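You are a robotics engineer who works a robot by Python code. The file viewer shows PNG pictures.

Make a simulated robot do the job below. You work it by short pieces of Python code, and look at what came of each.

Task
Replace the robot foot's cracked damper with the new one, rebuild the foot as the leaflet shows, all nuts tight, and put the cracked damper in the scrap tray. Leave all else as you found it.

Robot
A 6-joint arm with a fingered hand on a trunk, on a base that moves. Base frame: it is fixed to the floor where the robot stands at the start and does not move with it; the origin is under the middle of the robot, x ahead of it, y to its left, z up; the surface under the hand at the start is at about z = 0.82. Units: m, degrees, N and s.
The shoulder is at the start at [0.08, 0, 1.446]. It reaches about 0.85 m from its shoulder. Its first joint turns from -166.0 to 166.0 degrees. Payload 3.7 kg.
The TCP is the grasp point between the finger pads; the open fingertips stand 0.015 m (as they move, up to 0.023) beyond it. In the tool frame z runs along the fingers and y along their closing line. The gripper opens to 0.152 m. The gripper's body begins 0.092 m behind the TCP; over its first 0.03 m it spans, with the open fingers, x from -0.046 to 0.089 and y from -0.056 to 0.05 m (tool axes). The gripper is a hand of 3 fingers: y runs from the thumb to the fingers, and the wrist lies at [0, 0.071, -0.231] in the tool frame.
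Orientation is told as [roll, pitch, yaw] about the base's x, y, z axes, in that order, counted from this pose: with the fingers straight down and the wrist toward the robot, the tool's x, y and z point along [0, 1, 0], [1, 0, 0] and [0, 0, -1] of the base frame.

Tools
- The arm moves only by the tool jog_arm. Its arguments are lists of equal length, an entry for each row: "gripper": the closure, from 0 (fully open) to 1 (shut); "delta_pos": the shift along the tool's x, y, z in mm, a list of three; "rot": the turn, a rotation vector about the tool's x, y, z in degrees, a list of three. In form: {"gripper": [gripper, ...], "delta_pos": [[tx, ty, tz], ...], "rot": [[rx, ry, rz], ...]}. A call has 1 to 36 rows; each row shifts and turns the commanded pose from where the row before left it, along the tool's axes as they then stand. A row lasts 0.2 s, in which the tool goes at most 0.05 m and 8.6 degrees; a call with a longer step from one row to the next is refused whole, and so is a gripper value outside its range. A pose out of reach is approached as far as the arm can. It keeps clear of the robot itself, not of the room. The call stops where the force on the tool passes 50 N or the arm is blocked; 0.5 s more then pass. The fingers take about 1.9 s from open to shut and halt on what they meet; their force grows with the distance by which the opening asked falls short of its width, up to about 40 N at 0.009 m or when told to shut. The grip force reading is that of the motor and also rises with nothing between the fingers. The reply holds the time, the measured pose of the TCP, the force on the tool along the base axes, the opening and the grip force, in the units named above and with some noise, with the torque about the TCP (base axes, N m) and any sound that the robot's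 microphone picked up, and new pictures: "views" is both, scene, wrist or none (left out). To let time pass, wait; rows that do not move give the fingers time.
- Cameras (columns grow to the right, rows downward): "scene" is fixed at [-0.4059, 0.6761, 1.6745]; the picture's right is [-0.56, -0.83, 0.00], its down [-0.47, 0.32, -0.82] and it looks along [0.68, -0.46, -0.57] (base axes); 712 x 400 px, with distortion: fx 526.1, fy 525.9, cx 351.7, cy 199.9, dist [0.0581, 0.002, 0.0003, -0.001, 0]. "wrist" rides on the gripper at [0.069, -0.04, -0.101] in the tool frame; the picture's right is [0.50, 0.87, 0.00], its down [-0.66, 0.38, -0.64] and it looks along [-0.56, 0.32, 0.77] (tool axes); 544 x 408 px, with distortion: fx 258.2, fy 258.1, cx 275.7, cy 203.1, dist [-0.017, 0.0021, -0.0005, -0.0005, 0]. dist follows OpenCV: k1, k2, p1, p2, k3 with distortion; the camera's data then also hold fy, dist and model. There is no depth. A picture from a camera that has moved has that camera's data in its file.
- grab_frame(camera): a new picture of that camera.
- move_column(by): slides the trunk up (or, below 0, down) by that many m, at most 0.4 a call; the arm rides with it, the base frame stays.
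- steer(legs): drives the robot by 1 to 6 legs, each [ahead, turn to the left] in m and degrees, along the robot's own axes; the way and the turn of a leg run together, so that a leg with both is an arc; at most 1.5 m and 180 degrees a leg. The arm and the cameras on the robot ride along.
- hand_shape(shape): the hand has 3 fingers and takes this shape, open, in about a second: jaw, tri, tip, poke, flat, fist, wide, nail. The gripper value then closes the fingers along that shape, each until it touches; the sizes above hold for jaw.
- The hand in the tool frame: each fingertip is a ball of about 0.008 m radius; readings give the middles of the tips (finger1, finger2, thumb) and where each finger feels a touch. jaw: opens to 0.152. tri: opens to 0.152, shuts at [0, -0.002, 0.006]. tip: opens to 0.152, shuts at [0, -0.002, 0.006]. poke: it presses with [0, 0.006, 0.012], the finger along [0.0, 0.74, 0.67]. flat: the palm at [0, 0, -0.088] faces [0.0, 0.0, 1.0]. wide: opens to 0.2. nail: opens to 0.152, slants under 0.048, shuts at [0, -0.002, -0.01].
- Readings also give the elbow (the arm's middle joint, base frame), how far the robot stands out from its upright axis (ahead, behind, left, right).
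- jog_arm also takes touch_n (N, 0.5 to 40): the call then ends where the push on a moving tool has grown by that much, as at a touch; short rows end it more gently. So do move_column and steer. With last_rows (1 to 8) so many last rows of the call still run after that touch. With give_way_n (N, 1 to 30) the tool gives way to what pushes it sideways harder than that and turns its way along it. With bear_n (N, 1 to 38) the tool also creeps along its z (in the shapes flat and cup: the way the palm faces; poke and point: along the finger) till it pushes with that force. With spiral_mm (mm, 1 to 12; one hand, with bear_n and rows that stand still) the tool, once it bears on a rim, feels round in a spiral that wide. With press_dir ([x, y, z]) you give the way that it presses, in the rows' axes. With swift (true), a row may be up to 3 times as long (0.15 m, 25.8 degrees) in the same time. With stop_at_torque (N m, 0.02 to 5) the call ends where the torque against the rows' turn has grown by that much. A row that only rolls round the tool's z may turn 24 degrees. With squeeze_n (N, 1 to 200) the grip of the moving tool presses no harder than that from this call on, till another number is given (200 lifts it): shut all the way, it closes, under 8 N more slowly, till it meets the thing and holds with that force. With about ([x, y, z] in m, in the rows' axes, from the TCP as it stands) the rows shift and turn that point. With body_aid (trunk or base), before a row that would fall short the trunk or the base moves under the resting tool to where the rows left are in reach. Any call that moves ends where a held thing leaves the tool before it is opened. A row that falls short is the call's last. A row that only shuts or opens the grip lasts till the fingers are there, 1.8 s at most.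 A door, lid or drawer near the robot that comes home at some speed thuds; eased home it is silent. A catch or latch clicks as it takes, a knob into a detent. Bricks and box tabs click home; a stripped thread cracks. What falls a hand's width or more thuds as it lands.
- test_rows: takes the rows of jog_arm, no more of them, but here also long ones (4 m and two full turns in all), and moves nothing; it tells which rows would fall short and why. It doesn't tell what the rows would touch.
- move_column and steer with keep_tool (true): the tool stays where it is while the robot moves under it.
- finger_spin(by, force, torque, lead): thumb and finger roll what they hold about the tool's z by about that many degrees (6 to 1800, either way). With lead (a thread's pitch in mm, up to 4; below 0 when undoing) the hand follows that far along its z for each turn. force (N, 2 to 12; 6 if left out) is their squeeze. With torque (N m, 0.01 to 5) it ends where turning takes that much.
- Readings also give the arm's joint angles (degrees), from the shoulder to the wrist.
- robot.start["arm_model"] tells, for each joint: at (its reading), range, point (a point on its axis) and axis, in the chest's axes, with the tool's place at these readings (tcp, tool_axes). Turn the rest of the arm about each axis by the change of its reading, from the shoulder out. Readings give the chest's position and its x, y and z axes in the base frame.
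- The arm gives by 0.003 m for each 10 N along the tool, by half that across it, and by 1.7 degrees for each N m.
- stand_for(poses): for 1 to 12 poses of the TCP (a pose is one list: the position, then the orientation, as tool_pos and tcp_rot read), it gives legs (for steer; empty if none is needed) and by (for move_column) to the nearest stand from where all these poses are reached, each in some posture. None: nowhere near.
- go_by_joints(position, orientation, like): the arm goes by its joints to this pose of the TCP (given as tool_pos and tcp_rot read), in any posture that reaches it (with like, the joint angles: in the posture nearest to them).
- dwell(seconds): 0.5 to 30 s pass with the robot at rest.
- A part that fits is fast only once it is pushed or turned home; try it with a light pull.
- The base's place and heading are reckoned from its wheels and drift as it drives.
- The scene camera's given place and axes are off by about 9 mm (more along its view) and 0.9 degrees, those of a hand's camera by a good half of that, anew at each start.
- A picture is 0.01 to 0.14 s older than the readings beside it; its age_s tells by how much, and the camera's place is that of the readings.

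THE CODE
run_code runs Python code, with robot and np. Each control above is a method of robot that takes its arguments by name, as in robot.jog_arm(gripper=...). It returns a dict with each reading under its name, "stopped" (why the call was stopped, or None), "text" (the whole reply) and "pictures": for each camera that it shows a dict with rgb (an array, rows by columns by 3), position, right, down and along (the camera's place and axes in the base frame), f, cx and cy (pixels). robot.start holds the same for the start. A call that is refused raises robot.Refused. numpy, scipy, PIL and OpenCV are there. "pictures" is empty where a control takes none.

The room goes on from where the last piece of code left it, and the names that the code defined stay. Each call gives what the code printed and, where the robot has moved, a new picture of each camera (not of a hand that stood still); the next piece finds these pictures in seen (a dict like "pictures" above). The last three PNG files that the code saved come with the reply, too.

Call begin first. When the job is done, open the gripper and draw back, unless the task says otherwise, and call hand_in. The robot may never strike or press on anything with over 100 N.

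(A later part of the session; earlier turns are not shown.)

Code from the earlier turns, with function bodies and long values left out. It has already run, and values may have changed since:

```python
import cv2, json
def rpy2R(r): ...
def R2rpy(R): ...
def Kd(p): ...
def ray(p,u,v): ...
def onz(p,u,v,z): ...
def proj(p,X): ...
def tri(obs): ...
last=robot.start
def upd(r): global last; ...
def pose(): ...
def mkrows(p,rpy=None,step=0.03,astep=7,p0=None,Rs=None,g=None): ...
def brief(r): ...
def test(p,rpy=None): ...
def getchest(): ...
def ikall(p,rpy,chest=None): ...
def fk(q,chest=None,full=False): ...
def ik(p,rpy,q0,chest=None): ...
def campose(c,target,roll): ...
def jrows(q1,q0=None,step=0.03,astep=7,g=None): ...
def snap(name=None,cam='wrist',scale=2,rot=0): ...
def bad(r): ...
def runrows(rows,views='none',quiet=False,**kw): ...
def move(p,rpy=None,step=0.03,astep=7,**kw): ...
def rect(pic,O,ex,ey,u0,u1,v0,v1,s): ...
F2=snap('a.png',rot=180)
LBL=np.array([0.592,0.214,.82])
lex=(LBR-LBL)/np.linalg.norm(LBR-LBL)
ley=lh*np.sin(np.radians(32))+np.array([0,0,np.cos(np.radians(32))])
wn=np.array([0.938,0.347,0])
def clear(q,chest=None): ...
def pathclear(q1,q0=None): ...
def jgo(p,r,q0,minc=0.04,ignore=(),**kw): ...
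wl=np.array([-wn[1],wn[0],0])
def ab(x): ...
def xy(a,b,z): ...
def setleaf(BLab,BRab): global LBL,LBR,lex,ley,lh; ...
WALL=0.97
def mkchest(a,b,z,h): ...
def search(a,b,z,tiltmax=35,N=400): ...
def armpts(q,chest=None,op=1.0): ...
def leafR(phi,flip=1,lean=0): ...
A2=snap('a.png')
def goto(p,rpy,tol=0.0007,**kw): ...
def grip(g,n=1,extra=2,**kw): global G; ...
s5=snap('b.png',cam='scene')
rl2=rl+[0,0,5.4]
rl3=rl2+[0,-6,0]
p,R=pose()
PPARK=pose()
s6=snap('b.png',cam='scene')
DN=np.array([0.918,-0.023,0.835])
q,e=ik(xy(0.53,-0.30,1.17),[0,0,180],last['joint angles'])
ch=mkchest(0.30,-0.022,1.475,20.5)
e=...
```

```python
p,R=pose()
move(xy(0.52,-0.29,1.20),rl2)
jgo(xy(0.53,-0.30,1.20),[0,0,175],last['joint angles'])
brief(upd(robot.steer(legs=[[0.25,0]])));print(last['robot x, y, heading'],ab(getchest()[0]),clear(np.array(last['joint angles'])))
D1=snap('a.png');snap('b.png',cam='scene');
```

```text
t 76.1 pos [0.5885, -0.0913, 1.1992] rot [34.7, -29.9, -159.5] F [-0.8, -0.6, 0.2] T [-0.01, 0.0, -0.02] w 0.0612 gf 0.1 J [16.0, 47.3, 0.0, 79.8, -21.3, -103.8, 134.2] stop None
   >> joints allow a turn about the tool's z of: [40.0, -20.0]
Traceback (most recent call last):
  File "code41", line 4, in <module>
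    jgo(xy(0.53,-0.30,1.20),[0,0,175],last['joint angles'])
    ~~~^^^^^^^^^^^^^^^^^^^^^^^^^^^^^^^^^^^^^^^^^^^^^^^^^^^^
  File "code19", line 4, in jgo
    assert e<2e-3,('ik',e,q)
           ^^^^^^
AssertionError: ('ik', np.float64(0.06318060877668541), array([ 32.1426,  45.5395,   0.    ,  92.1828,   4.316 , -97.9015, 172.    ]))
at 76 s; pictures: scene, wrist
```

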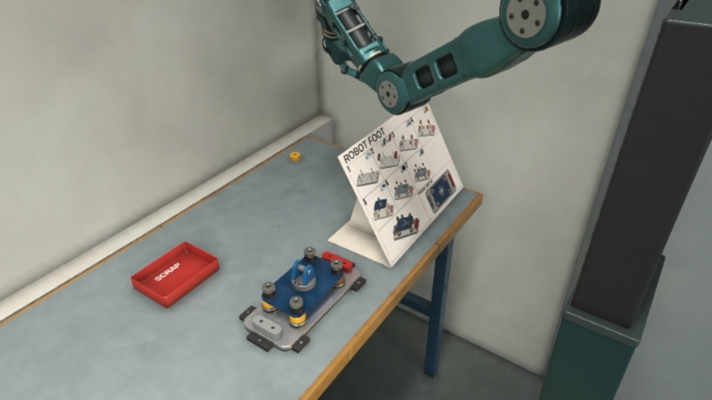

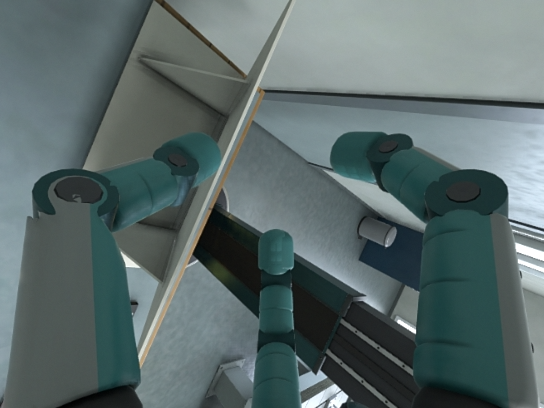

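```python
jgo(xy(0.52,-0.29,1.20),[0,0,-172],last['joint angles'])
brief(upd(robot.steer(legs=[[0.25,0]])));print(last['robot x, y, heading'],ab(getchest()[0]),clear(np.array(last['joint angles'])))
D1=snap('a.png');snap('b.png',cam='scene');
```

```text
q [  34.   44.    0.   95.   14. -101.  166.] {'leaf': np.float64(0.066), 'wall': np.float64(0.33), 'table': np.float64(0.323), 'foot': np.float64(0.306)}
t 77.9 pos [0.5867, -0.0916, 1.2008] rot [0.1, -0.1, -171.8] F [0.0, 0.5, 0.0] T [-0.02, -0.02, -0.04] w 0.0612 gf 0.1 J [33.8, 44.1, 0.0, 95.6, 13.9, -101.3, 165.9] stop None
   >> joints allow a turn about the tool's z of: [0.0, -50.0]
t 80.2 pos [0.8229, -0.0046, 1.199] rot [0.2, -0.1, -171.7] F [-0.1, -0.4, 0.3] T [0.0, -0.01, -0.02] w 0.0612 gf 0.0 J [33.7, 44.1, 0.0, 95.6, 13.7, -101.4, 165.9] stop None
[0.2277, 0.0627, 20.6] [ 0.2402 -0.0192  1.4756] {'leaf': np.float64(0.10940392401052279), 'wall': np.float64(0.1069207642524921), 'table': np.float64(0.3640959209657141), 'foot': np.float64(0.3115581571183952)}
at 80 s; pictures: scene, wrist, a.png, b.png
```

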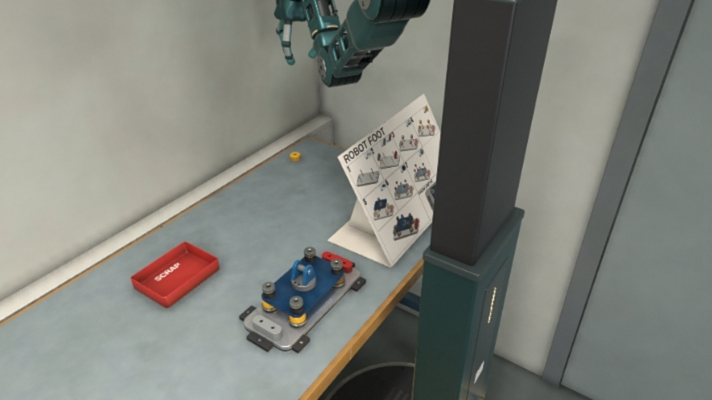

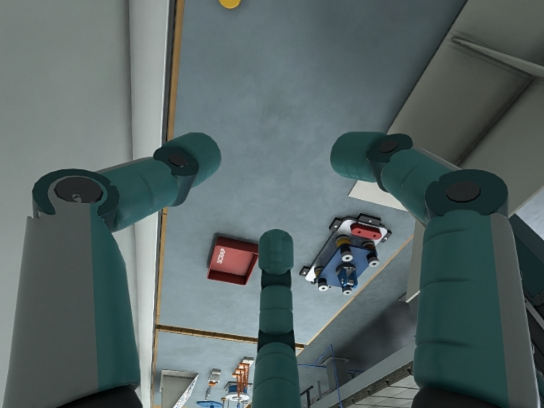

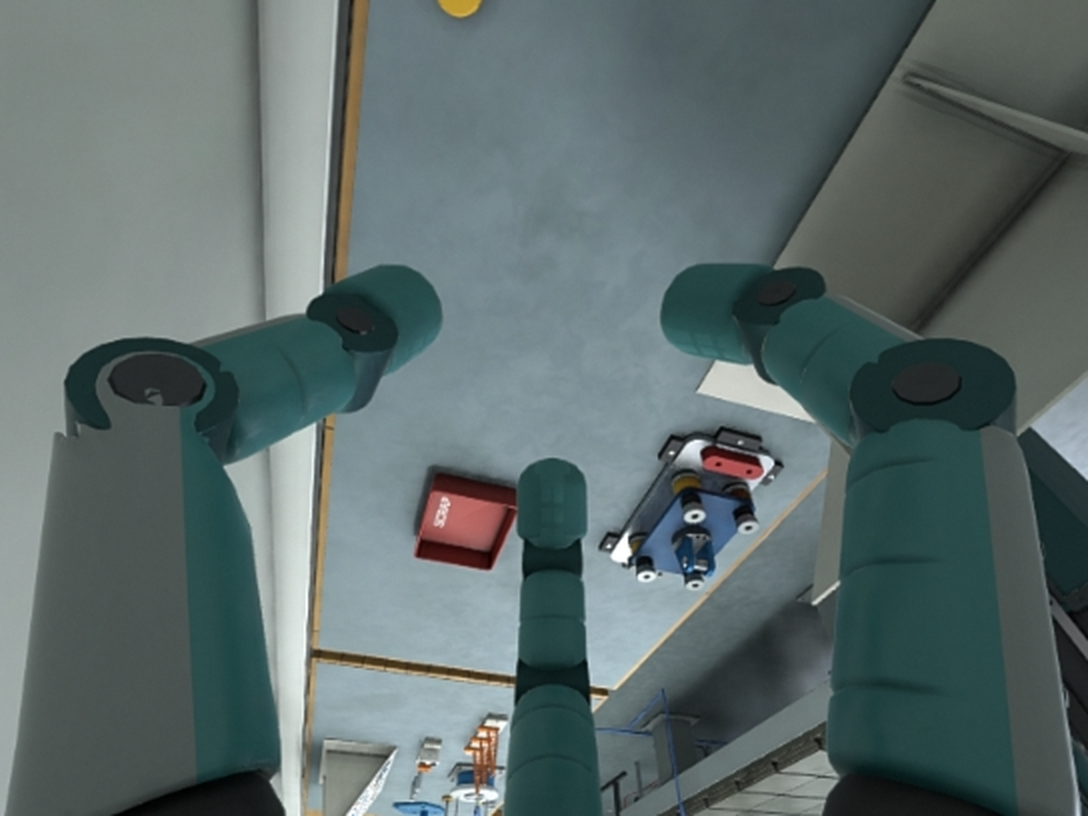

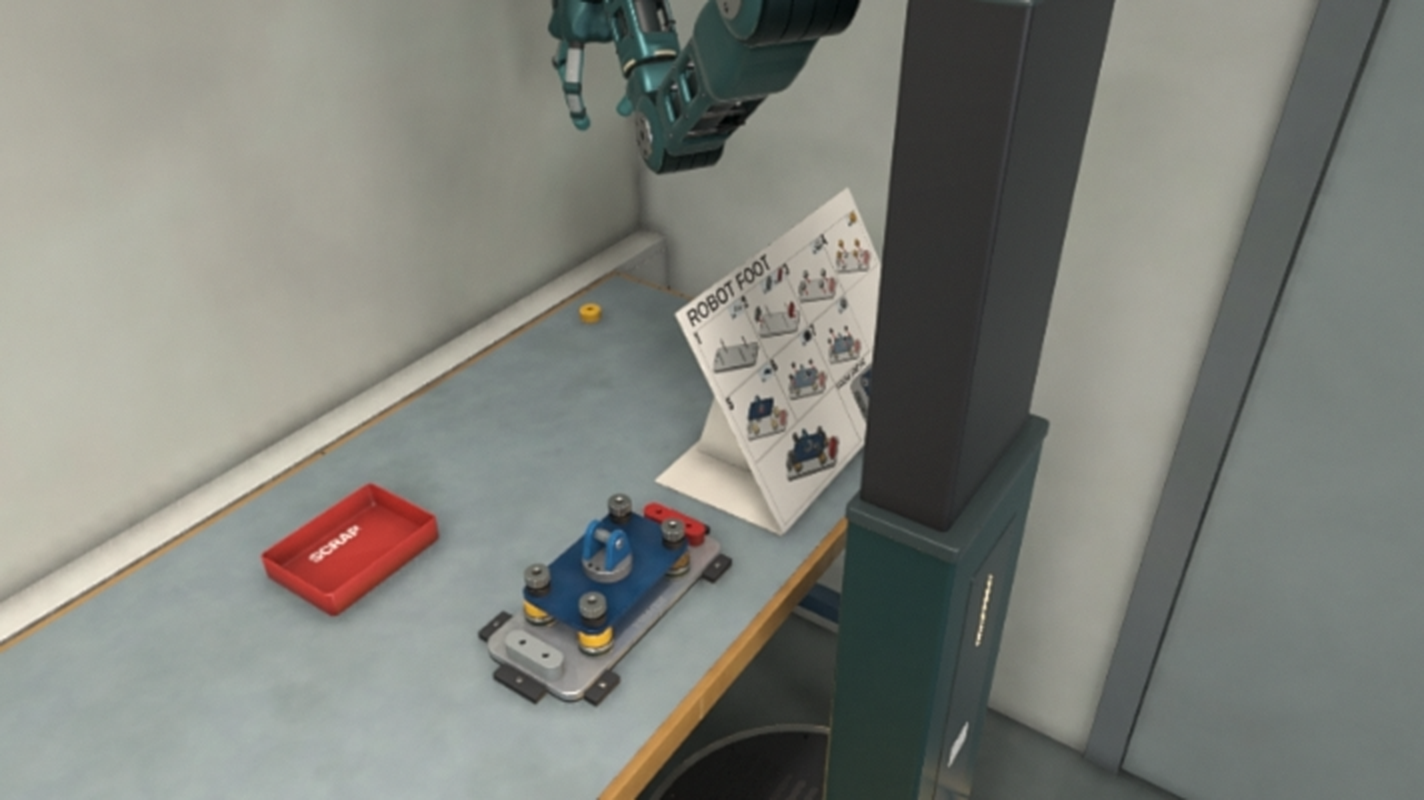

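```python
for z in (1.02,1.04,1.06):
    print(z,ab(onz(A2,397,273,z)),ab(onz(A2,364,352,z)),ab(onz(s5,424,250,z)),ab(onz(s5,523,209,z)),ab(onz(s5,478,276,z)))
print(ab(onz(D1,230,0,.83)),ab(onz(D1,168,195,.82)),ab(onz(D1,303,345,.82)))
```

```text
1.02 [ 0.0548 -0.1198  1.02  ] [0.0331 0.1452 1.02  ] [0.1973 0.0567 1.02  ] [ 0.0931 -0.1863  1.02  ] [0.0824 0.0638 1.02  ]
1.04 [ 0.1407 -0.1335  1.04  ] [0.1213 0.1031 1.04  ] [0.1868 0.0786 1.04  ] [ 0.0858 -0.157   1.04  ] [0.0754 0.0855 1.04  ]
1.06 [ 0.2266 -0.1473  1.06  ] [0.2095 0.0611 1.06  ] [0.1763 0.1006 1.06  ] [ 0.0785 -0.1276  1.06  ] [0.0684 0.1072 1.06  ]
[ 0.8511 -0.3333  0.83  ] [0.919  0.0728 0.82  ] [0.288  0.7866 0.82  ]
at 80 s; pictures: none, as the robot has not moved
```

```python
brief(upd(robot.steer(legs=[[0.055,0]])));print(last['robot x, y, heading'],ab(getchest()[0]),clear(np.array(last['joint angles'])))
G=0.5
jgo(xy(0.835,-0.335,1.0),[0,0,-178],last['joint angles'],minc=0.03)
D2=snap('a.png')
```

```text
t 81.1 pos [0.885, 0.0186, 1.1949] rot [0.2, -0.8, -171.8] F [0.7, 0.2, 0.0] T [-0.03, 0.1, 0.02] w 0.0612 gf 0.0 J [33.7, 44.1, 0.0, 95.5, 13.7, -101.4, 165.9] stop None
[0.279, 0.0826, 20.4] [ 0.3082 -0.0199  1.4745] {'leaf': np.float64(0.13594037840836323), 'wall': np.float64(0.04204293461300724), 'table': np.float64(0.3564016655060892), 'foot': np.float64(0.317031852863052)}
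q [ 38.  34.   0.  69.  14. -65. 159.] {'leaf': np.float64(0.075), 'wall': np.float64(0.03), 'table': np.float64(0.164), 'foot': np.float64(0.267)}
Traceback (most recent call last):
  File "code44", line 4, in <module>
    jgo(xy(0.835,-0.335,1.0),[0,0,-178],last['joint angles'],minc=0.03)
    ~~~^^^^^^^^^^^^^^^^^^^^^^^^^^^^^^^^^^^^^^^^^^^^^^^^^^^^^^^^^^^^^^^^
  File "code19", line 6, in jgo
    assert min(v for k,v in c.items() if k not in ignore)>minc,c
           ^^^^^^^^^^^^^^^^^^^^^^^^^^^^^^^^^^^^^^^^^^^^^^^^^^^
AssertionError: {'leaf': np.float64(0.075), 'wall': np.float64(0.03), 'table': np.float64(0.164), 'foot': np.float64(0.267)}
at 81 s; pictures: scene, wrist
```

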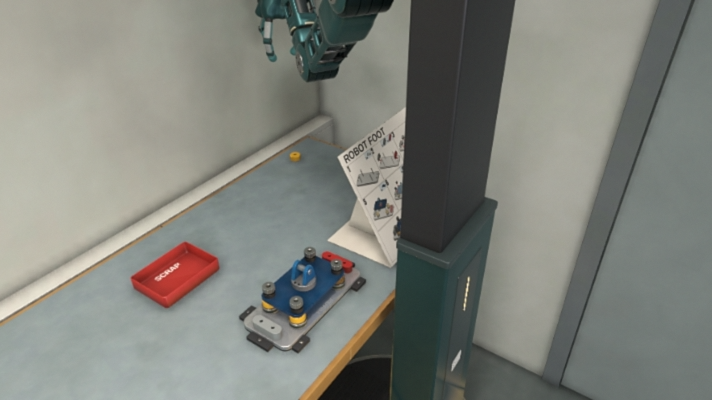

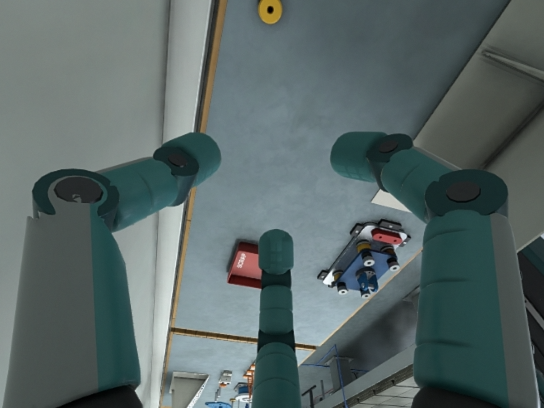

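```python
brief(upd(robot.dwell(seconds=1.5)));print(ab(getchest()[0]),last['chest axes'])
D1=snap()
move(xy(0.825,-0.335,1.0),[0,0,-178]);print(clear(np.array(last['joint angles'])))
upd(robot.dwell(seconds=0.7))
D2=snap('a.png')
```

```text
t 82.6 pos [0.8716, 0.0131, 1.2006] rot [0.2, -0.1, -171.8] F [-0.4, 0.0, -0.5] T [0.02, -0.03, -0.01] w 0.0612 gf 0.1 J [33.7, 44.1, 0.0, 95.6, 13.7, -101.4, 165.9] stop None
   >> mean force: [-0.12, 0.02, 0.04]
[ 0.2912 -0.0202  1.4759] [[0.937, 0.3493, 0.001], [-0.3493, 0.937, 0.0001], [-0.0009, -0.0005, 1.0]]
t 84.4 pos [0.8921, -0.0262, 0.9983] rot [-0.2, -0.3, -177.9] F [-0.1, -0.2, -0.4] T [-0.03, 0.04, -0.01] w 0.0756 gf 0.0 J [37.0, 34.6, 0.0, 66.2, 13.3, -63.3, 159.4] stop None
   >> joints allow a turn about the tool's z of: [10.0, -70.0]
{'leaf': np.float64(0.0760225016999351), 'wall': np.float64(0.052868182464591136), 'table': np.float64(0.16053336760105152), 'foot': np.float64(0.27150597299256013)}
at 85 s; pictures: scene, wrist, a.png
```

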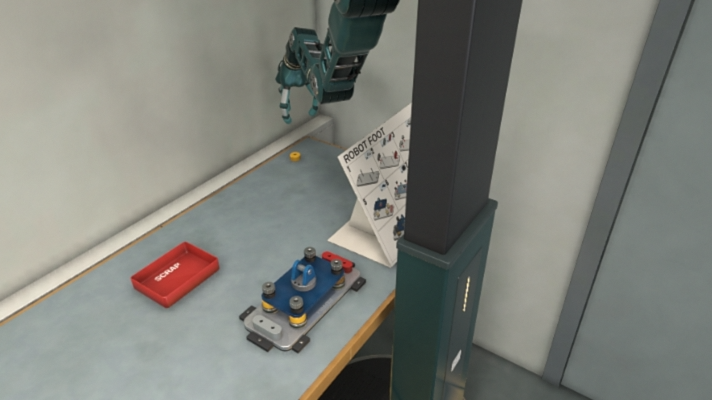

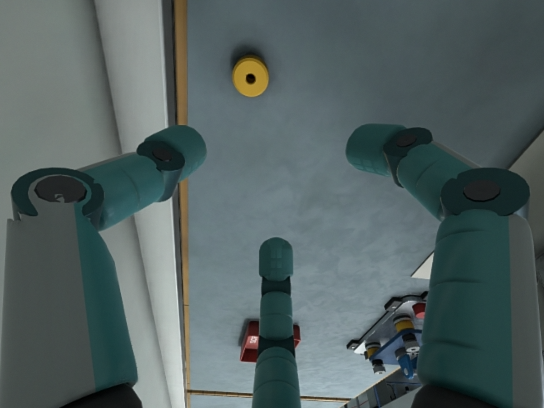

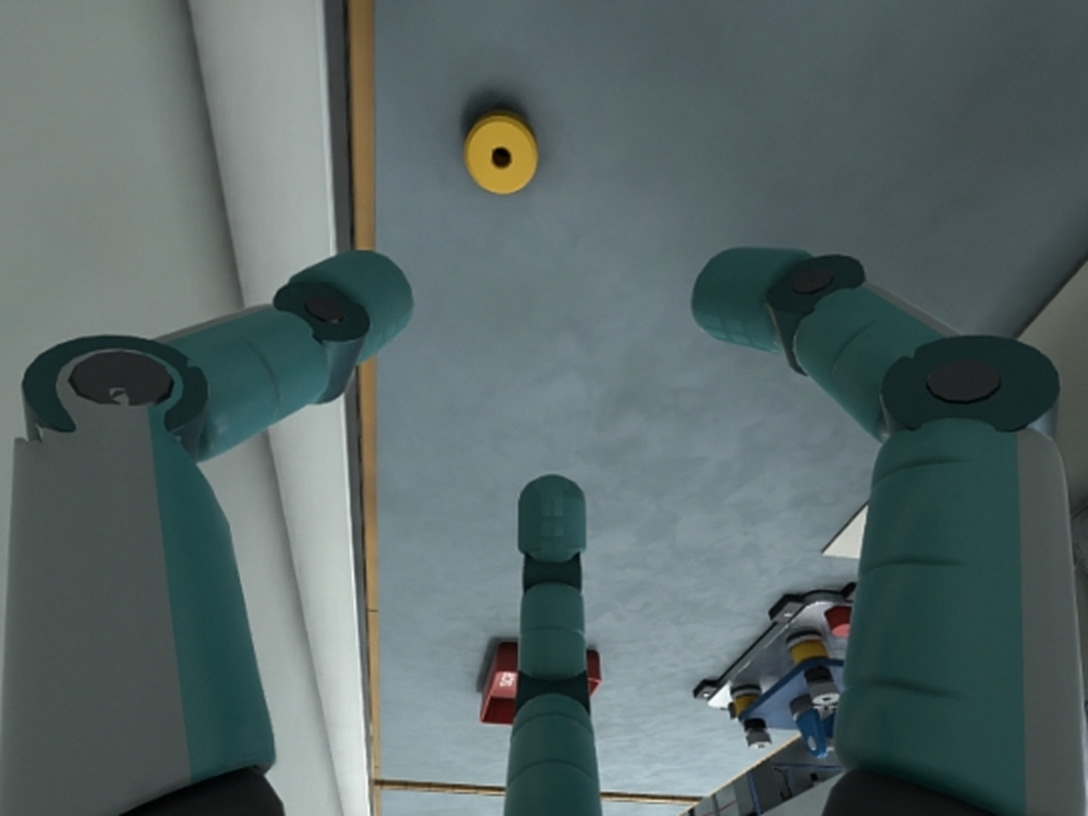

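```python
def ymask(pic):
    h=cv2.cvtColor(pic['rgb'],cv2.COLOR_RGB2HSV)
    return ((h[...,0]>15)&(h[...,0]<32)&(h[...,1]>130)&(h[...,2]>90)).astype(np.uint8)
X=onz(D2,250.6,78.6,.838);print(X,ab(X))
q,e=ik(np.r_[X[:2],0.96],[0,0,-178],last['joint angles']);print(q,e,clear(q))
move(np.r_[X[:2],0.96],[0,0,-178])
brief(upd(robot.move_column(by=-0.07)));upd(robot.dwell(seconds=0.7));print(clear(np.array(last['joint angles'])))
D3=snap('a.png')
```

```text
[ 0.9176 -0.0247  0.838 ] [ 0.8521 -0.3416  0.838 ]
[ 36.0185  40.9968   0.      45.8305  14.8631 -49.1368 156.5101] 4.427603480235647e-05 {'leaf': np.float64(0.11087355475867414), 'wall': np.float64(0.028149074400157466), 'table': np.float64(0.1240050629497821), 'foot': np.float64(0.3036563699170877)}
t 85.9 pos [0.92, -0.026, 0.9603] rot [0.2, 0.0, -178.0] F [0.0, 0.4, 0.6] T [0.02, -0.01, -0.01] w 0.0757 gf 0.1 J [36.1, 41.3, 0.0, 45.4, 14.8, -49.1, 156.2] stop None
   >> joints allow a turn about the tool's z of: [10.0, -30.0]
t 87.3 pos [0.9199, -0.0257, 0.8919] rot [0.2, 0.1, -178.0] F [0.2, 0.3, -0.4] T [-0.01, -0.03, -0.02] w 0.0757 gf 0.0 J [36.1, 41.1, 0.0, 46.0, 14.8, -49.2, 156.3] stop None
{'leaf': np.float64(0.056850739045870236), 'wall': np.float64(0.027124478318236063), 'table': np.float64(0.05445540273198091), 'foot': np.float64(0.24425684149136168)}
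at 88 s; pictures: scene, wrist, a.png
```

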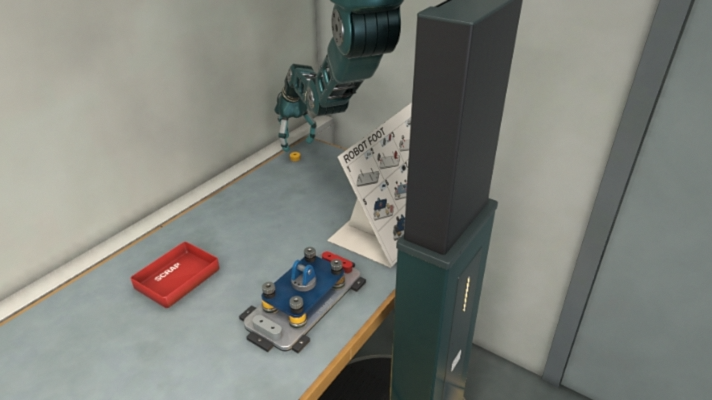

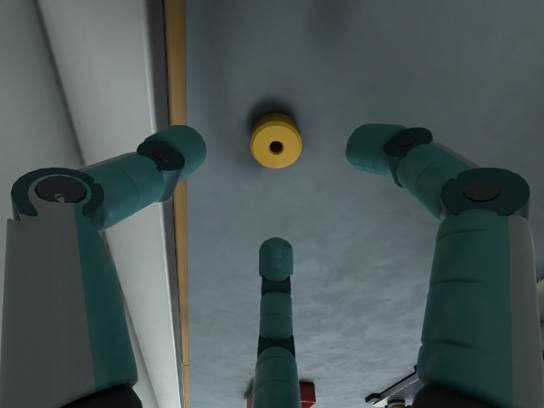

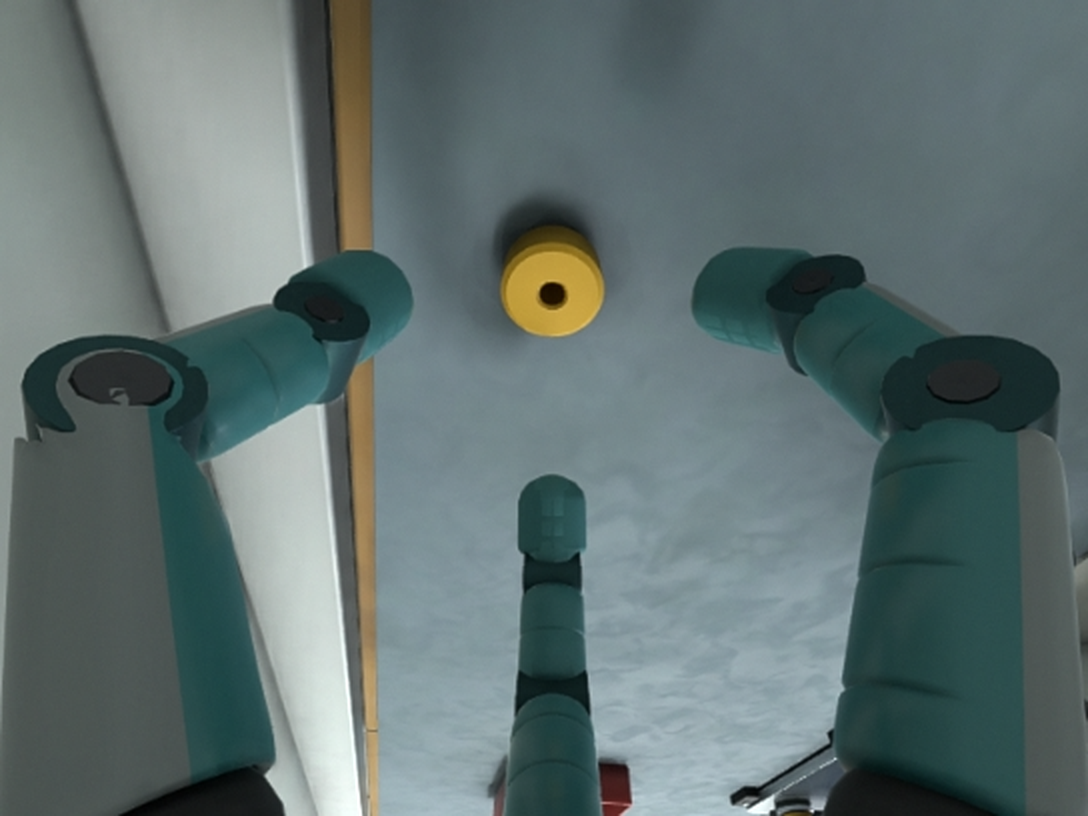

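```python
print(tri([(D2,250.3,78.3),(D3,275.8,146.6)]),tri([(D1,270,9.5),(D2,250.3,78.3),(D3,275.8,146.6)]))
X=onz(D3,275.8,146.6,.837);print(X,np.linalg.norm(onz(D3,250,143,.835)-onz(D3,302,143,.835)))
print(last['fingertips'])
for dz in (0,-0.01,-0.02):
    cp,cR=getchest();ch=(cp+[0,0,dz],cR)
    q,e=ik(np.r_[X[:2],0.833],[0,0,-178],last['joint angles'],ch);print(dz,q,e,clear(q,ch))
```

```text
(array([ 0.9179, -0.0244,  0.8365]), [array([-0.1,  0. ]), array([ 0.1, -0. ])]) (array([ 0.9162, -0.0238,  0.8337]), [array([-1.6, -0.6]), array([1.4, 0.7]), array([ 1.7, -0.2])])
[ 0.918  -0.0246  0.837 ] 0.03471232341961026
[[0.0401, 0.0233, 0.0055], [-0.0396, 0.0231, 0.0057], [-0.0001, -0.0456, 0.0055]]
0 [ 36.0441  53.2902   0.       6.609   27.2803 -23.4791 141.1705] 0.023103226608142822 {'leaf': np.float64(0.12282564070545704), 'wall': np.float64(0.03383883076341677), 'table': np.float64(-0.00018446028601836438), 'foot': np.float64(0.31311353849701)}
-0.01 [ 36.0702  51.1365   0.      13.4937  24.3782 -28.1119 144.5339] 0.0016528875956064028 {'leaf': np.float64(0.10388556047331005), 'wall': np.float64(0.028000822502788354), 'table': np.float64(-0.0027747807415903127), 'foot': np.float64(0.2925599898535177)}
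-0.02 [ 36.071   45.6324   0.      28.0255  19.0703 -36.5487 150.7973] 4.4241728850683365e-05 {'leaf': np.float64(0.06815261652757199), 'wall': np.float64(0.02767290208131957), 'table': np.float64(-0.0029933468267881926), 'foot': np.float64(0.25318825862585537)}
at 88 s; pictures: none, as the robot has not moved
```

```python
YW=[0,0,-178]
goto(np.r_[X[:2],0.868],YW)
brief(upd(robot.move_column(by=-0.02)));upd(robot.dwell(seconds=0.5));print(clear(np.array(last['joint angles'])))
goto(np.r_[X[:2],0.843],YW,step=0.004)
r=move(np.r_[X[:2],0.830],YW,step=0.001,touch_n=3)
D4=snap('a.png')
```

```text
t 90.6 pos [0.9173, -0.025, 0.869] rot [-0.1, -0.4, -178.4] F [-0.4, 0.3, 0.8] T [0.01, 0.0, 0.02] w 0.0757 gf 0.0 J [36.0, 42.9, 0.0, 37.4, 16.1, -43.1, 154.7] stop None
   >> joints allow a turn about the tool's z of: [10.0, -20.0]
t 91.5 pos [0.9179, -0.0255, 0.85] rot [-0.1, -0.4, -178.4] F [0.1, -0.6, -0.3] T [-0.01, 0.0, -0.03] w 0.0757 gf 0.0 J [36.1, 43.2, 0.0, 36.7, 16.3, -42.7, 154.5] stop None
{'leaf': np.float64(0.05718248968763069), 'wall': np.float64(0.02830243657763077), 'table': np.float64(0.014247516140896152), 'foot': np.float64(0.24143540891440524)}
t 94.5 pos [0.918, -0.0241, 0.8436] rot [0.1, 0.1, -177.9] F [0.3, 0.3, 0.1] T [0.05, -0.03, 0.02] w 0.0757 gf 0.0 J [35.9, 43.6, 0.0, 34.4, 17.2, -40.5, 153.0] stop None
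   >> joints allow a turn about the tool's z of: [10.0, -20.0]
t 97.3 pos [0.9182, -0.0255, 0.8361] rot [0.0, 0.1, -177.9] F [0.9, -0.4, 0.6] T [0.01, 0.03, 0.0] w 0.076 gf 0.0 J [36.0, 45.6, 0.0, 28.4, 18.9, -36.8, 150.9] stop stopped in row 12: the force on the tool changed by as much as was asked; the commanded pose now lies on the row's line, as far along as the tool got
   >> touch: [-, [-0.0409, 0.0236, 0.0161], -]
   >> joints allow a turn about the tool's z of: [10.0, -10.0]
   >> stopped in row 12: the force on the tool changed by as much as was asked; the commanded pose now lies on the row's line, as far along as the tool got
at 97 s; pictures: scene, wrist, a.png
```

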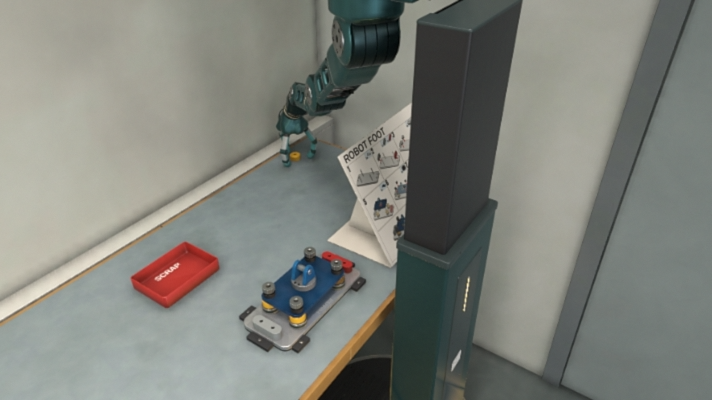

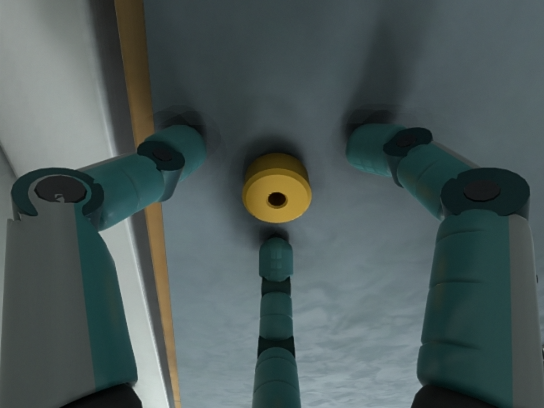

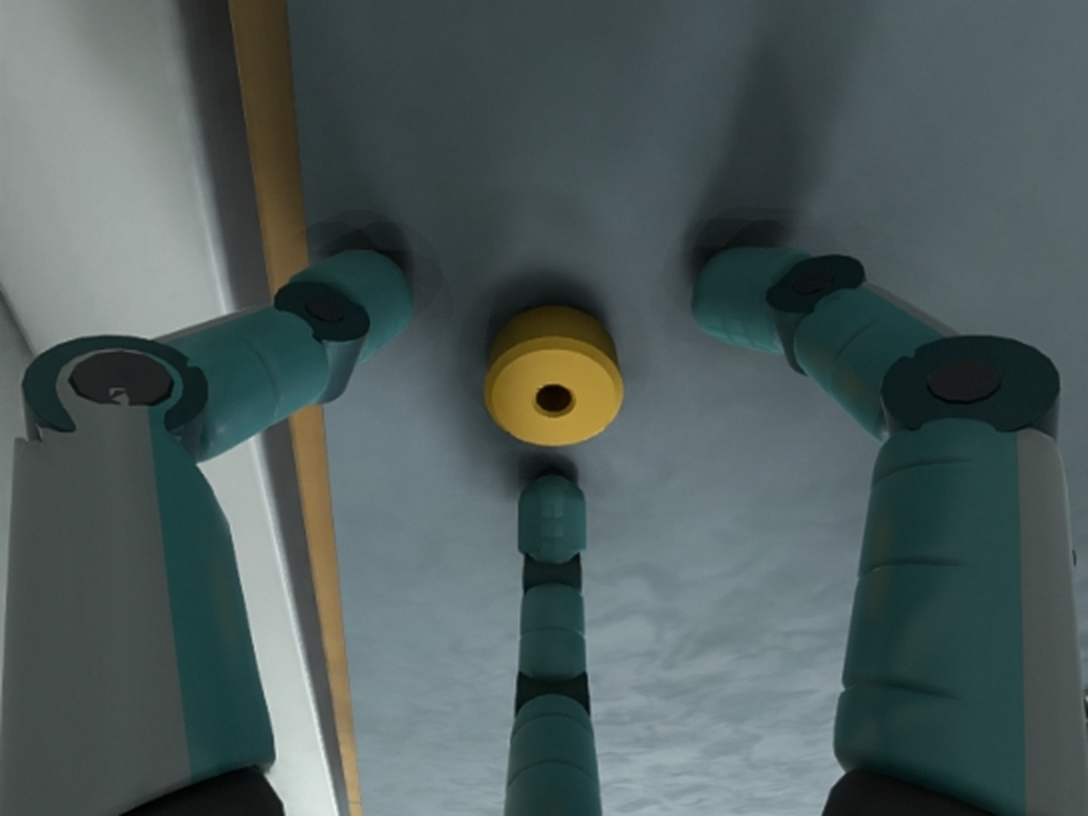

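```python
p,R=pose()
move(p+[0,0,0.0008],YW)
grip(0.68,2,0);grip(1.0,1,3,squeeze_n=12);print(last['fingertips'])
D5=snap()
p,R=pose();ZD=p[2]
move(p+[0,0,0.02],YW,step=0.005)
brief(upd(robot.move_column(by=0.088)));upd(robot.dwell(seconds=0.5))
D6=snap('a.png')
```

```text
t 97.9 pos [0.9183, -0.0256, 0.836] rot [-0.2, -0.4, -178.0] F [-0.5, 0.4, 0.3] T [0.0, -0.01, 0.01] w 0.076 gf 0.2 J [36.1, 46.6, 0.0, 26.4, 19.4, -36.3, 150.4] stop None
   >> touch: [[0.0435, 0.0187, 0.0163], -, -]
   >> joints allow a turn about the tool's z of: [10.0, -10.0]
t 99.8 pos [0.9182, -0.0255, 0.8361] rot [-0.2, -0.4, -177.8] F [0.2, -0.2, -0.2] T [-0.01, 0.02, 0.03] w 0.0489 gf 0.1 J [36.1, 46.5, 0.0, 26.5, 19.4, -36.3, 150.4] stop None
   >> mean force: [0.03, 0.25, 0.05]
   >> joints allow a turn about the tool's z of: [10.0, -10.0]
t 101.4 pos [0.9181, -0.0256, 0.836] rot [-0.2, -0.4, -177.8] F [-0.1, 0.5, -0.3] T [-0.01, -0.02, 0.01] w 0.0288 gf 12.5 J [36.1, 46.5, 0.0, 26.5, 19.4, -36.3, 150.4] stop None
   >> mean force: [-0.14, 0.16, 0.52]
   >> touch: [[0.0155, 0.0094, 0.0055], [-0.0143, 0.008, 0.0063], [0.0, -0.016, 0.0067]]
   >> joints allow a turn about the tool's z of: [10.0, -10.0]
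[[0.019, 0.0106, 0.0046], [-0.0195, 0.0113, 0.006], [-0.0002, -0.0215, 0.0057]]
t 102.7 pos [0.9171, -0.0241, 0.8562] rot [0.0, 0.0, -178.4] F [-0.6, -0.4, -0.4] T [-0.02, 0.01, -0.01] w 0.0288 gf 12.2 J [36.0, 41.8, 0.0, 41.0, 15.5, -45.0, 155.6] stop None
   >> touch: [[0.0155, 0.0084, 0.0061], [-0.0145, 0.0082, 0.0063], [-0.0003, -0.0155, 0.0058]]
   >> joints allow a turn about the tool's z of: [10.0, -30.0]
t 104.4 pos [0.9179, -0.0248, 0.9449] rot [0.0, 0.0, -178.4] F [0.6, 0.3, 0.4] T [0.03, 0.02, -0.02] w 0.0288 gf 12.0 J [36.0, 41.9, 0.0, 41.0, 15.5, -45.1, 155.7] stop None
   >> touch: [[0.0148, 0.0093, 0.0064], [-0.014, 0.0073, 0.0064], [-0.0002, -0.0157, 0.0058]]
at 105 s; pictures: scene, wrist, a.png
```

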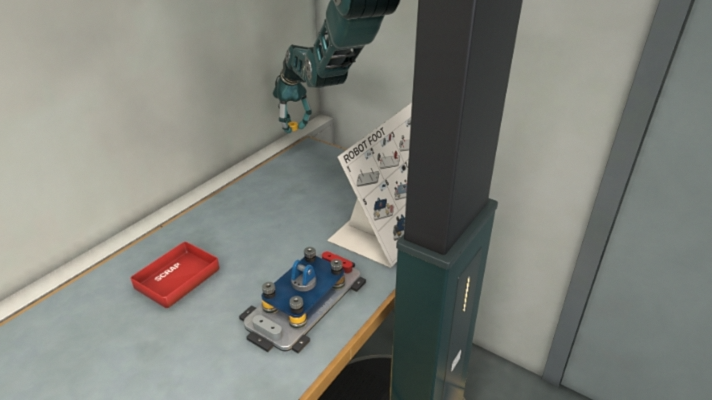

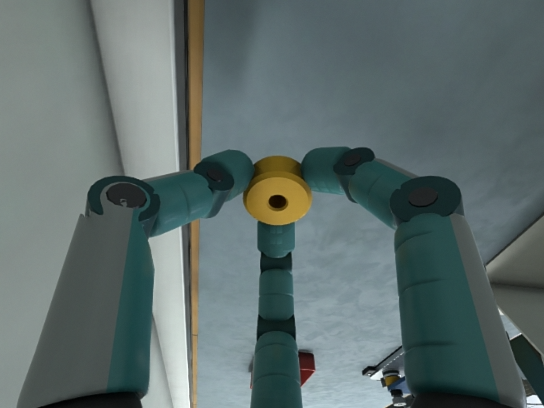

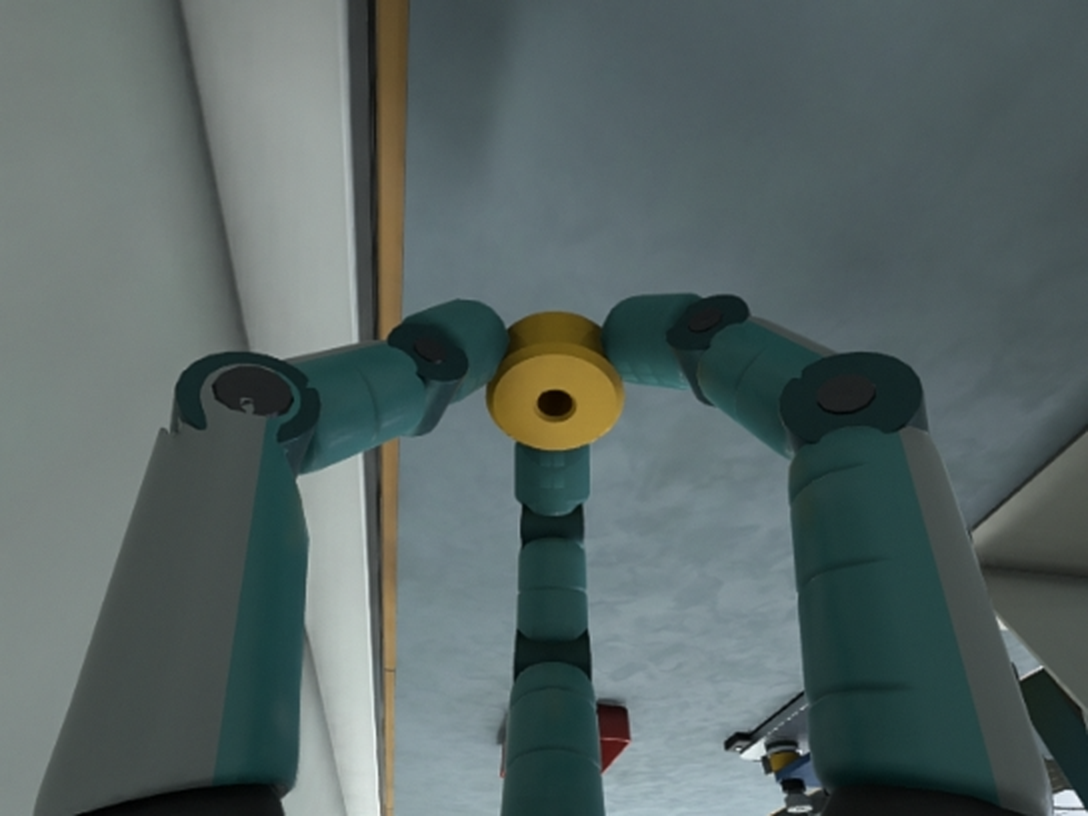

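```python
def clear(q,chest=None):
    d=dict(leaf=9,wall=9,table=9,foot=9)
    for x,r in armpts(q,chest,op=OP):
        v=x-LBL;c=LBL+np.clip(v@lex,0,.43)*lex+np.clip(v@ley,0,.315)*ley
        d['leaf']=min(d['leaf'],np.linalg.norm(x-c)-r)
        d['wall']=min(d['wall'],WALL-x@wn-r);d['table']=min(d['table'],x[2]-.82-r)
        a=abs(x@wn-0.428)-.065;b=abs(x@wl-0.135)-.14
        d['foot']=min(d['foot'],np.linalg.norm(np.maximum([a,b,x[2]-.93],0))-r)
    return {k:round(float(v),3) for k,v in d.items()}
OP=0.5
for tgt in ((0.60,0.12),(0.58,0.25)):
 for yaw in (-178,-150,-120,-90,-60):
  for z in (1.0,0.836):
    q,e=ik(xy(*tgt,z),[0,0,yaw],[0,10,0,90,20,-70,140]);print(tgt,yaw,z,np.round(q),e<1e-3,clear(q))
```

```text
(0.6, 0.12) -178 1.0 [ -43.   -1.    0.  126.  -35. -101.  172.] False {'leaf': 0.055, 'wall': 0.251, 'table': 0.198, 'foot': 0.138}
(0.6, 0.12) -178 0.836 [-44.   0.   0.  90. -36. -73. 172.] False {'leaf': 0.054, 'wall': 0.215, 'table': 0.064, 'foot': 0.106}
(0.6, 0.12) -150 1.0 [-39. -10.   0. 132. -18. -86. 172.] False {'leaf': 0.076, 'wall': 0.264, 'table': 0.172, 'foot': 0.113}
(0.6, 0.12) -150 0.836 [-40. -11.   0.  98. -24. -54. 172.] False {'leaf': 0.055, 'wall': 0.25, 'table': 0.023, 'foot': 0.075}
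(0.6, 0.12) -120 1.0 [-29. -14.   0. 133.   7. -80. 170.] True {'leaf': 0.075, 'wall': 0.275, 'table': 0.164, 'foot': 0.083}
(0.6, 0.12) -120 0.836 [-29. -15.   0.  98.  10. -44. 164.] True {'leaf': 0.039, 'wall': 0.275, 'table': 0.0, 'foot': 0.035}
(0.6, 0.12) -90 1.0 [-20. -11.   0. 130.  29. -91. 139.] True {'leaf': 0.063, 'wall': 0.271, 'table': 0.164, 'foot': 0.082}
(0.6, 0.12) -90 0.836 [-20. -12.   0.  96.  35. -60. 119.] True {'leaf': 0.026, 'wall': 0.271, 'table': -0.0, 'foot': 0.033}
(0.6, 0.12) -60 1.0 [ -16.   -5.    0.  125.   42. -108.  115.] True {'leaf': 0.051, 'wall': 0.289, 'table': 0.164, 'foot': 0.088}
(0.6, 0.12) -60 0.836 [-16.  -7.   0.  91.  40. -81.  91.] True {'leaf': 0.024, 'wall': 0.289, 'table': 0.0, 'foot': 0.049}
(0.58, 0.25) -178 1.0 [ -60.   17.    0.  103.  -41. -106.  172.] False {'leaf': 0.113, 'wall': 0.245, 'table': 0.219, 'foot': 0.156}
(0.58, 0.25) -178 0.836 [-61.  29.   0.  48. -41. -73. 172.] False {'leaf': 0.174, 'wall': 0.209, 'table': 0.082, 'foot': 0.124}
(0.58, 0.25) -150 1.0 [-61.   8.   0. 114. -30. -94. 172.] False {'leaf': 0.079, 'wall': 0.267, 'table': 0.19, 'foot': 0.128}
(0.58, 0.25) -150 0.836 [-62.  10.   0.  78. -34. -65. 172.] False {'leaf': 0.087, 'wall': 0.256, 'table': 0.054, 'foot': 0.084}
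(0.58, 0.25) -120 1.0 [-56.  -0.   0. 121. -10. -82. 172.] False {'leaf': 0.061, 'wall': 0.282, 'table': 0.165, 'foot': 0.09}
(0.58, 0.25) -120 0.836 [-56.  -2.   0.  87. -14. -47. 172.] False {'leaf': 0.06, 'wall': 0.279, 'table': 0.006, 'foot': 0.044}
(0.58, 0.25) -90 1.0 [-48.  -1.   0. 121.  14. -82. 161.] True {'leaf': 0.057, 'wall': 0.291, 'table': 0.164, 'foot': 0.069}
(0.58, 0.25) -90 0.836 [-48.  -3.   0.  86.  19. -47. 150.] True {'leaf': 0.058, 'wall': 0.291, 'table': -0.0, 'foot': 0.013}
(0.58, 0.25) -60 1.0 [-42.   3.   0. 116.  33. -94. 133.] True {'leaf': 0.052, 'wall': 0.309, 'table': 0.164, 'foot': 0.074}
(0.58, 0.25) -60 0.836 [-42.   1.   0.  82.  37. -64. 112.] True {'leaf': 0.053, 'wall': 0.309, 'table': 0.0, 'foot': 0.029}
at 105 s; pictures: none, as the robot has not moved
```

```python
move(xy(0.82,-0.31,1.05),[0,0,-175])
move(xy(0.80,-0.29,1.21),[0,0,-170]);print(clear(np.array(last['joint angles'])))
qn=np.array(last['joint angles'])
print([clear(qn,mkchest(a,-0.02,1.475,20.5))['leaf'] for a in np.arange(0,0.3,0.05)])
brief(upd(robot.steer(legs=[[-0.30,0]])));upd(robot.dwell(seconds=1.5));print(last['robot x, y, heading'],ab(getchest()[0]))
for yaw in (-150,-130,-110,-90):
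  for z in (1.15,0.95,0.836):
    q,e=ik(xy(0.58,0.14,z),[0,0,yaw],[0,10,0,90,20,-70,140]);print(yaw,z,np.round(q),e<1e-3,clear(q))
```

```text
t 106.3 pos [0.8765, -0.0052, 1.0484] rot [-0.1, 0.3, -174.8] F [-0.5, -0.4, -0.7] T [0.01, 0.01, -0.02] w 0.0289 gf 11.4 J [35.7, 32.2, 0.0, 82.0, 13.5, -76.1, 160.9] stop None
   >> touch: [[0.0148, 0.0091, 0.0064], [-0.0132, 0.0085, 0.0061], [-0.0001, -0.0156, 0.0058]]
   >> joints allow a turn about the tool's z of: [10.0, -100.0]
t 108.2 pos [0.8504, 0.0048, 1.2102] rot [-0.1, 0.2, -170.1] F [-0.3, -0.8, 0.0] T [0.01, 0.0, 0.01] w 0.0294 gf 12.4 J [35.8, 43.3, 0.0, 101.1, 16.8, -106.4, 165.1] stop None
   >> touch: [[0.0147, 0.0085, 0.0068], [-0.014, 0.0081, 0.0064], [0.0003, -0.0155, 0.0065]]
   >> joints allow a turn about the tool's z of: [10.0, -40.0]
{'leaf': 0.123, 'wall': 0.095, 'table': 0.369, 'foot': 0.311}
[0.104, 0.111, 0.125, 0.105, 0.098, 0.107]
t 110.8 pos [0.5675, -0.0992, 1.2102] rot [0.2, 0.1, -170.2] F [0.5, -1.2, 0.1] T [-0.03, -0.02, 0.0] w 0.0288 gf 11.7 J [35.6, 43.3, 0.0, 101.1, 16.4, -106.4, 164.9] stop None
   >> touch: [[0.0146, 0.0091, 0.0057], [-0.0135, 0.0084, 0.0051], [0.0003, -0.0165, 0.0062]]
[-0.0004, -0.0225, 20.5] [-0.009  -0.0203  1.4736]
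-150 1.15 [-19.  40.   0.  91.  -6. -92. 172.] False {'leaf': 0.166, 'wall': 0.304, 'table': 0.312, 'foot': 0.212}
-150 0.95 [-19.  31.   0.  64.  -7. -55. 172.] False {'leaf': 0.146, 'wall': 0.3, 'table': 0.114, 'foot': 0.058}
-150 0.836 [-19.  46.   0.   8. -20. -14. 172.] False {'leaf': 0.128, 'wall': 0.296, 'table': 0.01, 'foot': 0.029}
-130 1.15 [-16.  40.   0.  92.   9. -92. 169.] True {'leaf': 0.18, 'wall': 0.301, 'table': 0.314, 'foot': 0.21}
-130 0.95 [-16.  30.   0.  64.  11. -56. 163.] True {'leaf': 0.127, 'wall': 0.301, 'table': 0.114, 'foot': 0.043}
-130 0.836 [-15.  41.   0.  18.  20. -21. 151.] False {'leaf': 0.103, 'wall': 0.31, 'table': 0.005, 'foot': 0.012}
-110 1.15 [-13.  41.   0.  88.  23. -95. 152.] True {'leaf': 0.184, 'wall': 0.291, 'table': 0.314, 'foot': 0.209}
-110 0.95 [-13.  32.   0.  60.  26. -61. 137.] True {'leaf': 0.113, 'wall': 0.291, 'table': 0.114, 'foot': 0.038}
-110 0.836 [-13.  34.   0.  36.  33. -40. 124.] False {'leaf': 0.084, 'wall': 0.314, 'table': 0.015, 'foot': -0.009}
-90 1.15 [ -11.   44.    0.   83.   34. -101.  136.] True {'leaf': 0.181, 'wall': 0.291, 'table': 0.314, 'foot': 0.209}
-90 0.95 [-11.  37.   0.  52.  36. -69. 114.] True {'leaf': 0.106, 'wall': 0.291, 'table': 0.114, 'foot': 0.038}
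-90 0.836 [-11.  36.   0.  33.  37. -52. 104.] False {'leaf': 0.072, 'wall': 0.32, 'table': 0.018, 'foot': -0.01}
at 112 s; pictures: scene, wrist
```

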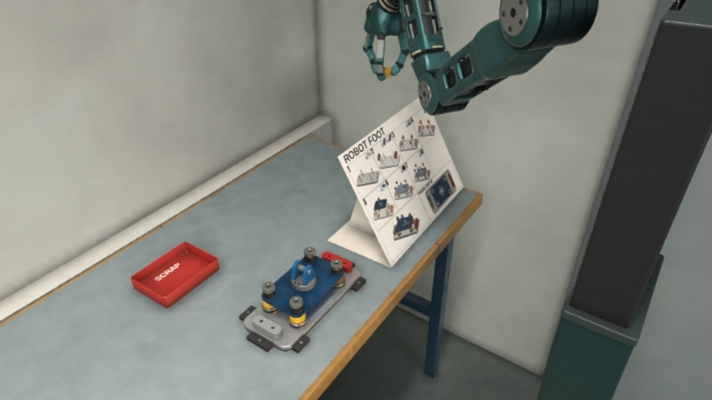

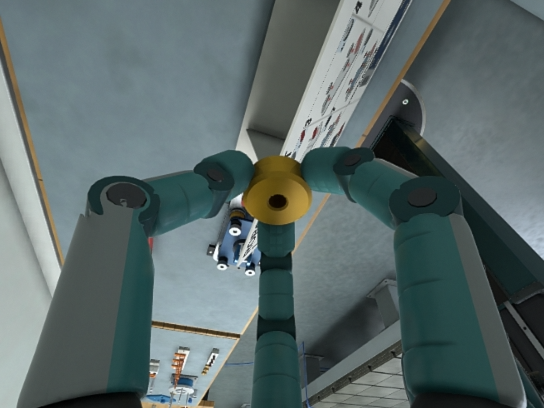

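```python
print([ab(onz(F2,u,v,.845)) for u,v in ((127,42),(213,21),(245,122),(181,137))])
YW=[0,0,-122]
move(xy(0.59,0.08,1.21),[0,0,-130])
move(xy(0.595,0.13,0.96),YW)
brief(upd(robot.move_column(by=-0.07)));upd(robot.dwell(seconds=0.5))
q,e=ik(xy(0.595,0.13,0.836),YW,last['joint angles']);print(q,e,clear(q))
snap('a.png');
```

```text
[array([0.7881, 0.172 , 0.845 ]), array([0.6581, 0.1674, 0.845 ]), array([0.6595, 0.3139, 0.845 ]), array([0.7894, 0.333 , 0.845 ])]
t 115.6 pos [0.5267, 0.2785, 1.2097] rot [-0.2, 0.2, -130.1] F [-0.7, -0.3, 0.1] T [-0.02, 0.01, 0.02] w 0.0289 gf 11.9 J [-7.9, 45.8, 0.0, 94.8, 14.2, -102.1, 166.3] stop None
   >> touch: [[0.0146, 0.0097, 0.006], [-0.0142, 0.0078, 0.0063], [-0.0002, -0.0164, 0.0057]]
   >> joints allow a turn about the tool's z of: [0.0, -50.0]
t 118.1 pos [0.5113, 0.3289, 0.9613] rot [-0.1, -0.1, -122.1] F [0.1, -1.1, 0.3] T [0.04, -0.08, 0.04] w 0.0289 gf 12.1 J [-12.9, 33.0, 0.0, 61.6, 18.4, -58.7, 150.9] stop None
   >> touch: [[0.0145, 0.0092, 0.0056], [-0.0141, 0.0077, 0.0056], [0.0002, -0.0156, 0.0062]]
   >> joints allow a turn about the tool's z of: [10.0, -60.0]
t 119.5 pos [0.5109, 0.3292, 0.8915] rot [-0.1, -0.1, -122.1] F [0.1, 0.3, -0.4] T [0.04, 0.01, 0.02] w 0.0289 gf 12.3 J [-13.0, 33.0, 0.0, 61.6, 18.3, -58.7, 150.9] stop None
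   >> touch: [[0.0149, 0.0093, 0.0056], [-0.0145, 0.0081, 0.0053], [0.0005, -0.0165, 0.0054]]
[-12.6716  36.1063   0.      43.4683  22.7429 -44.6359 143.7406] 6.063020867155032e-05 {'leaf': 0.081, 'wall': 0.281, 'table': 0.0, 'foot': 0.031}
at 120 s; pictures: scene, wrist, a.png
```

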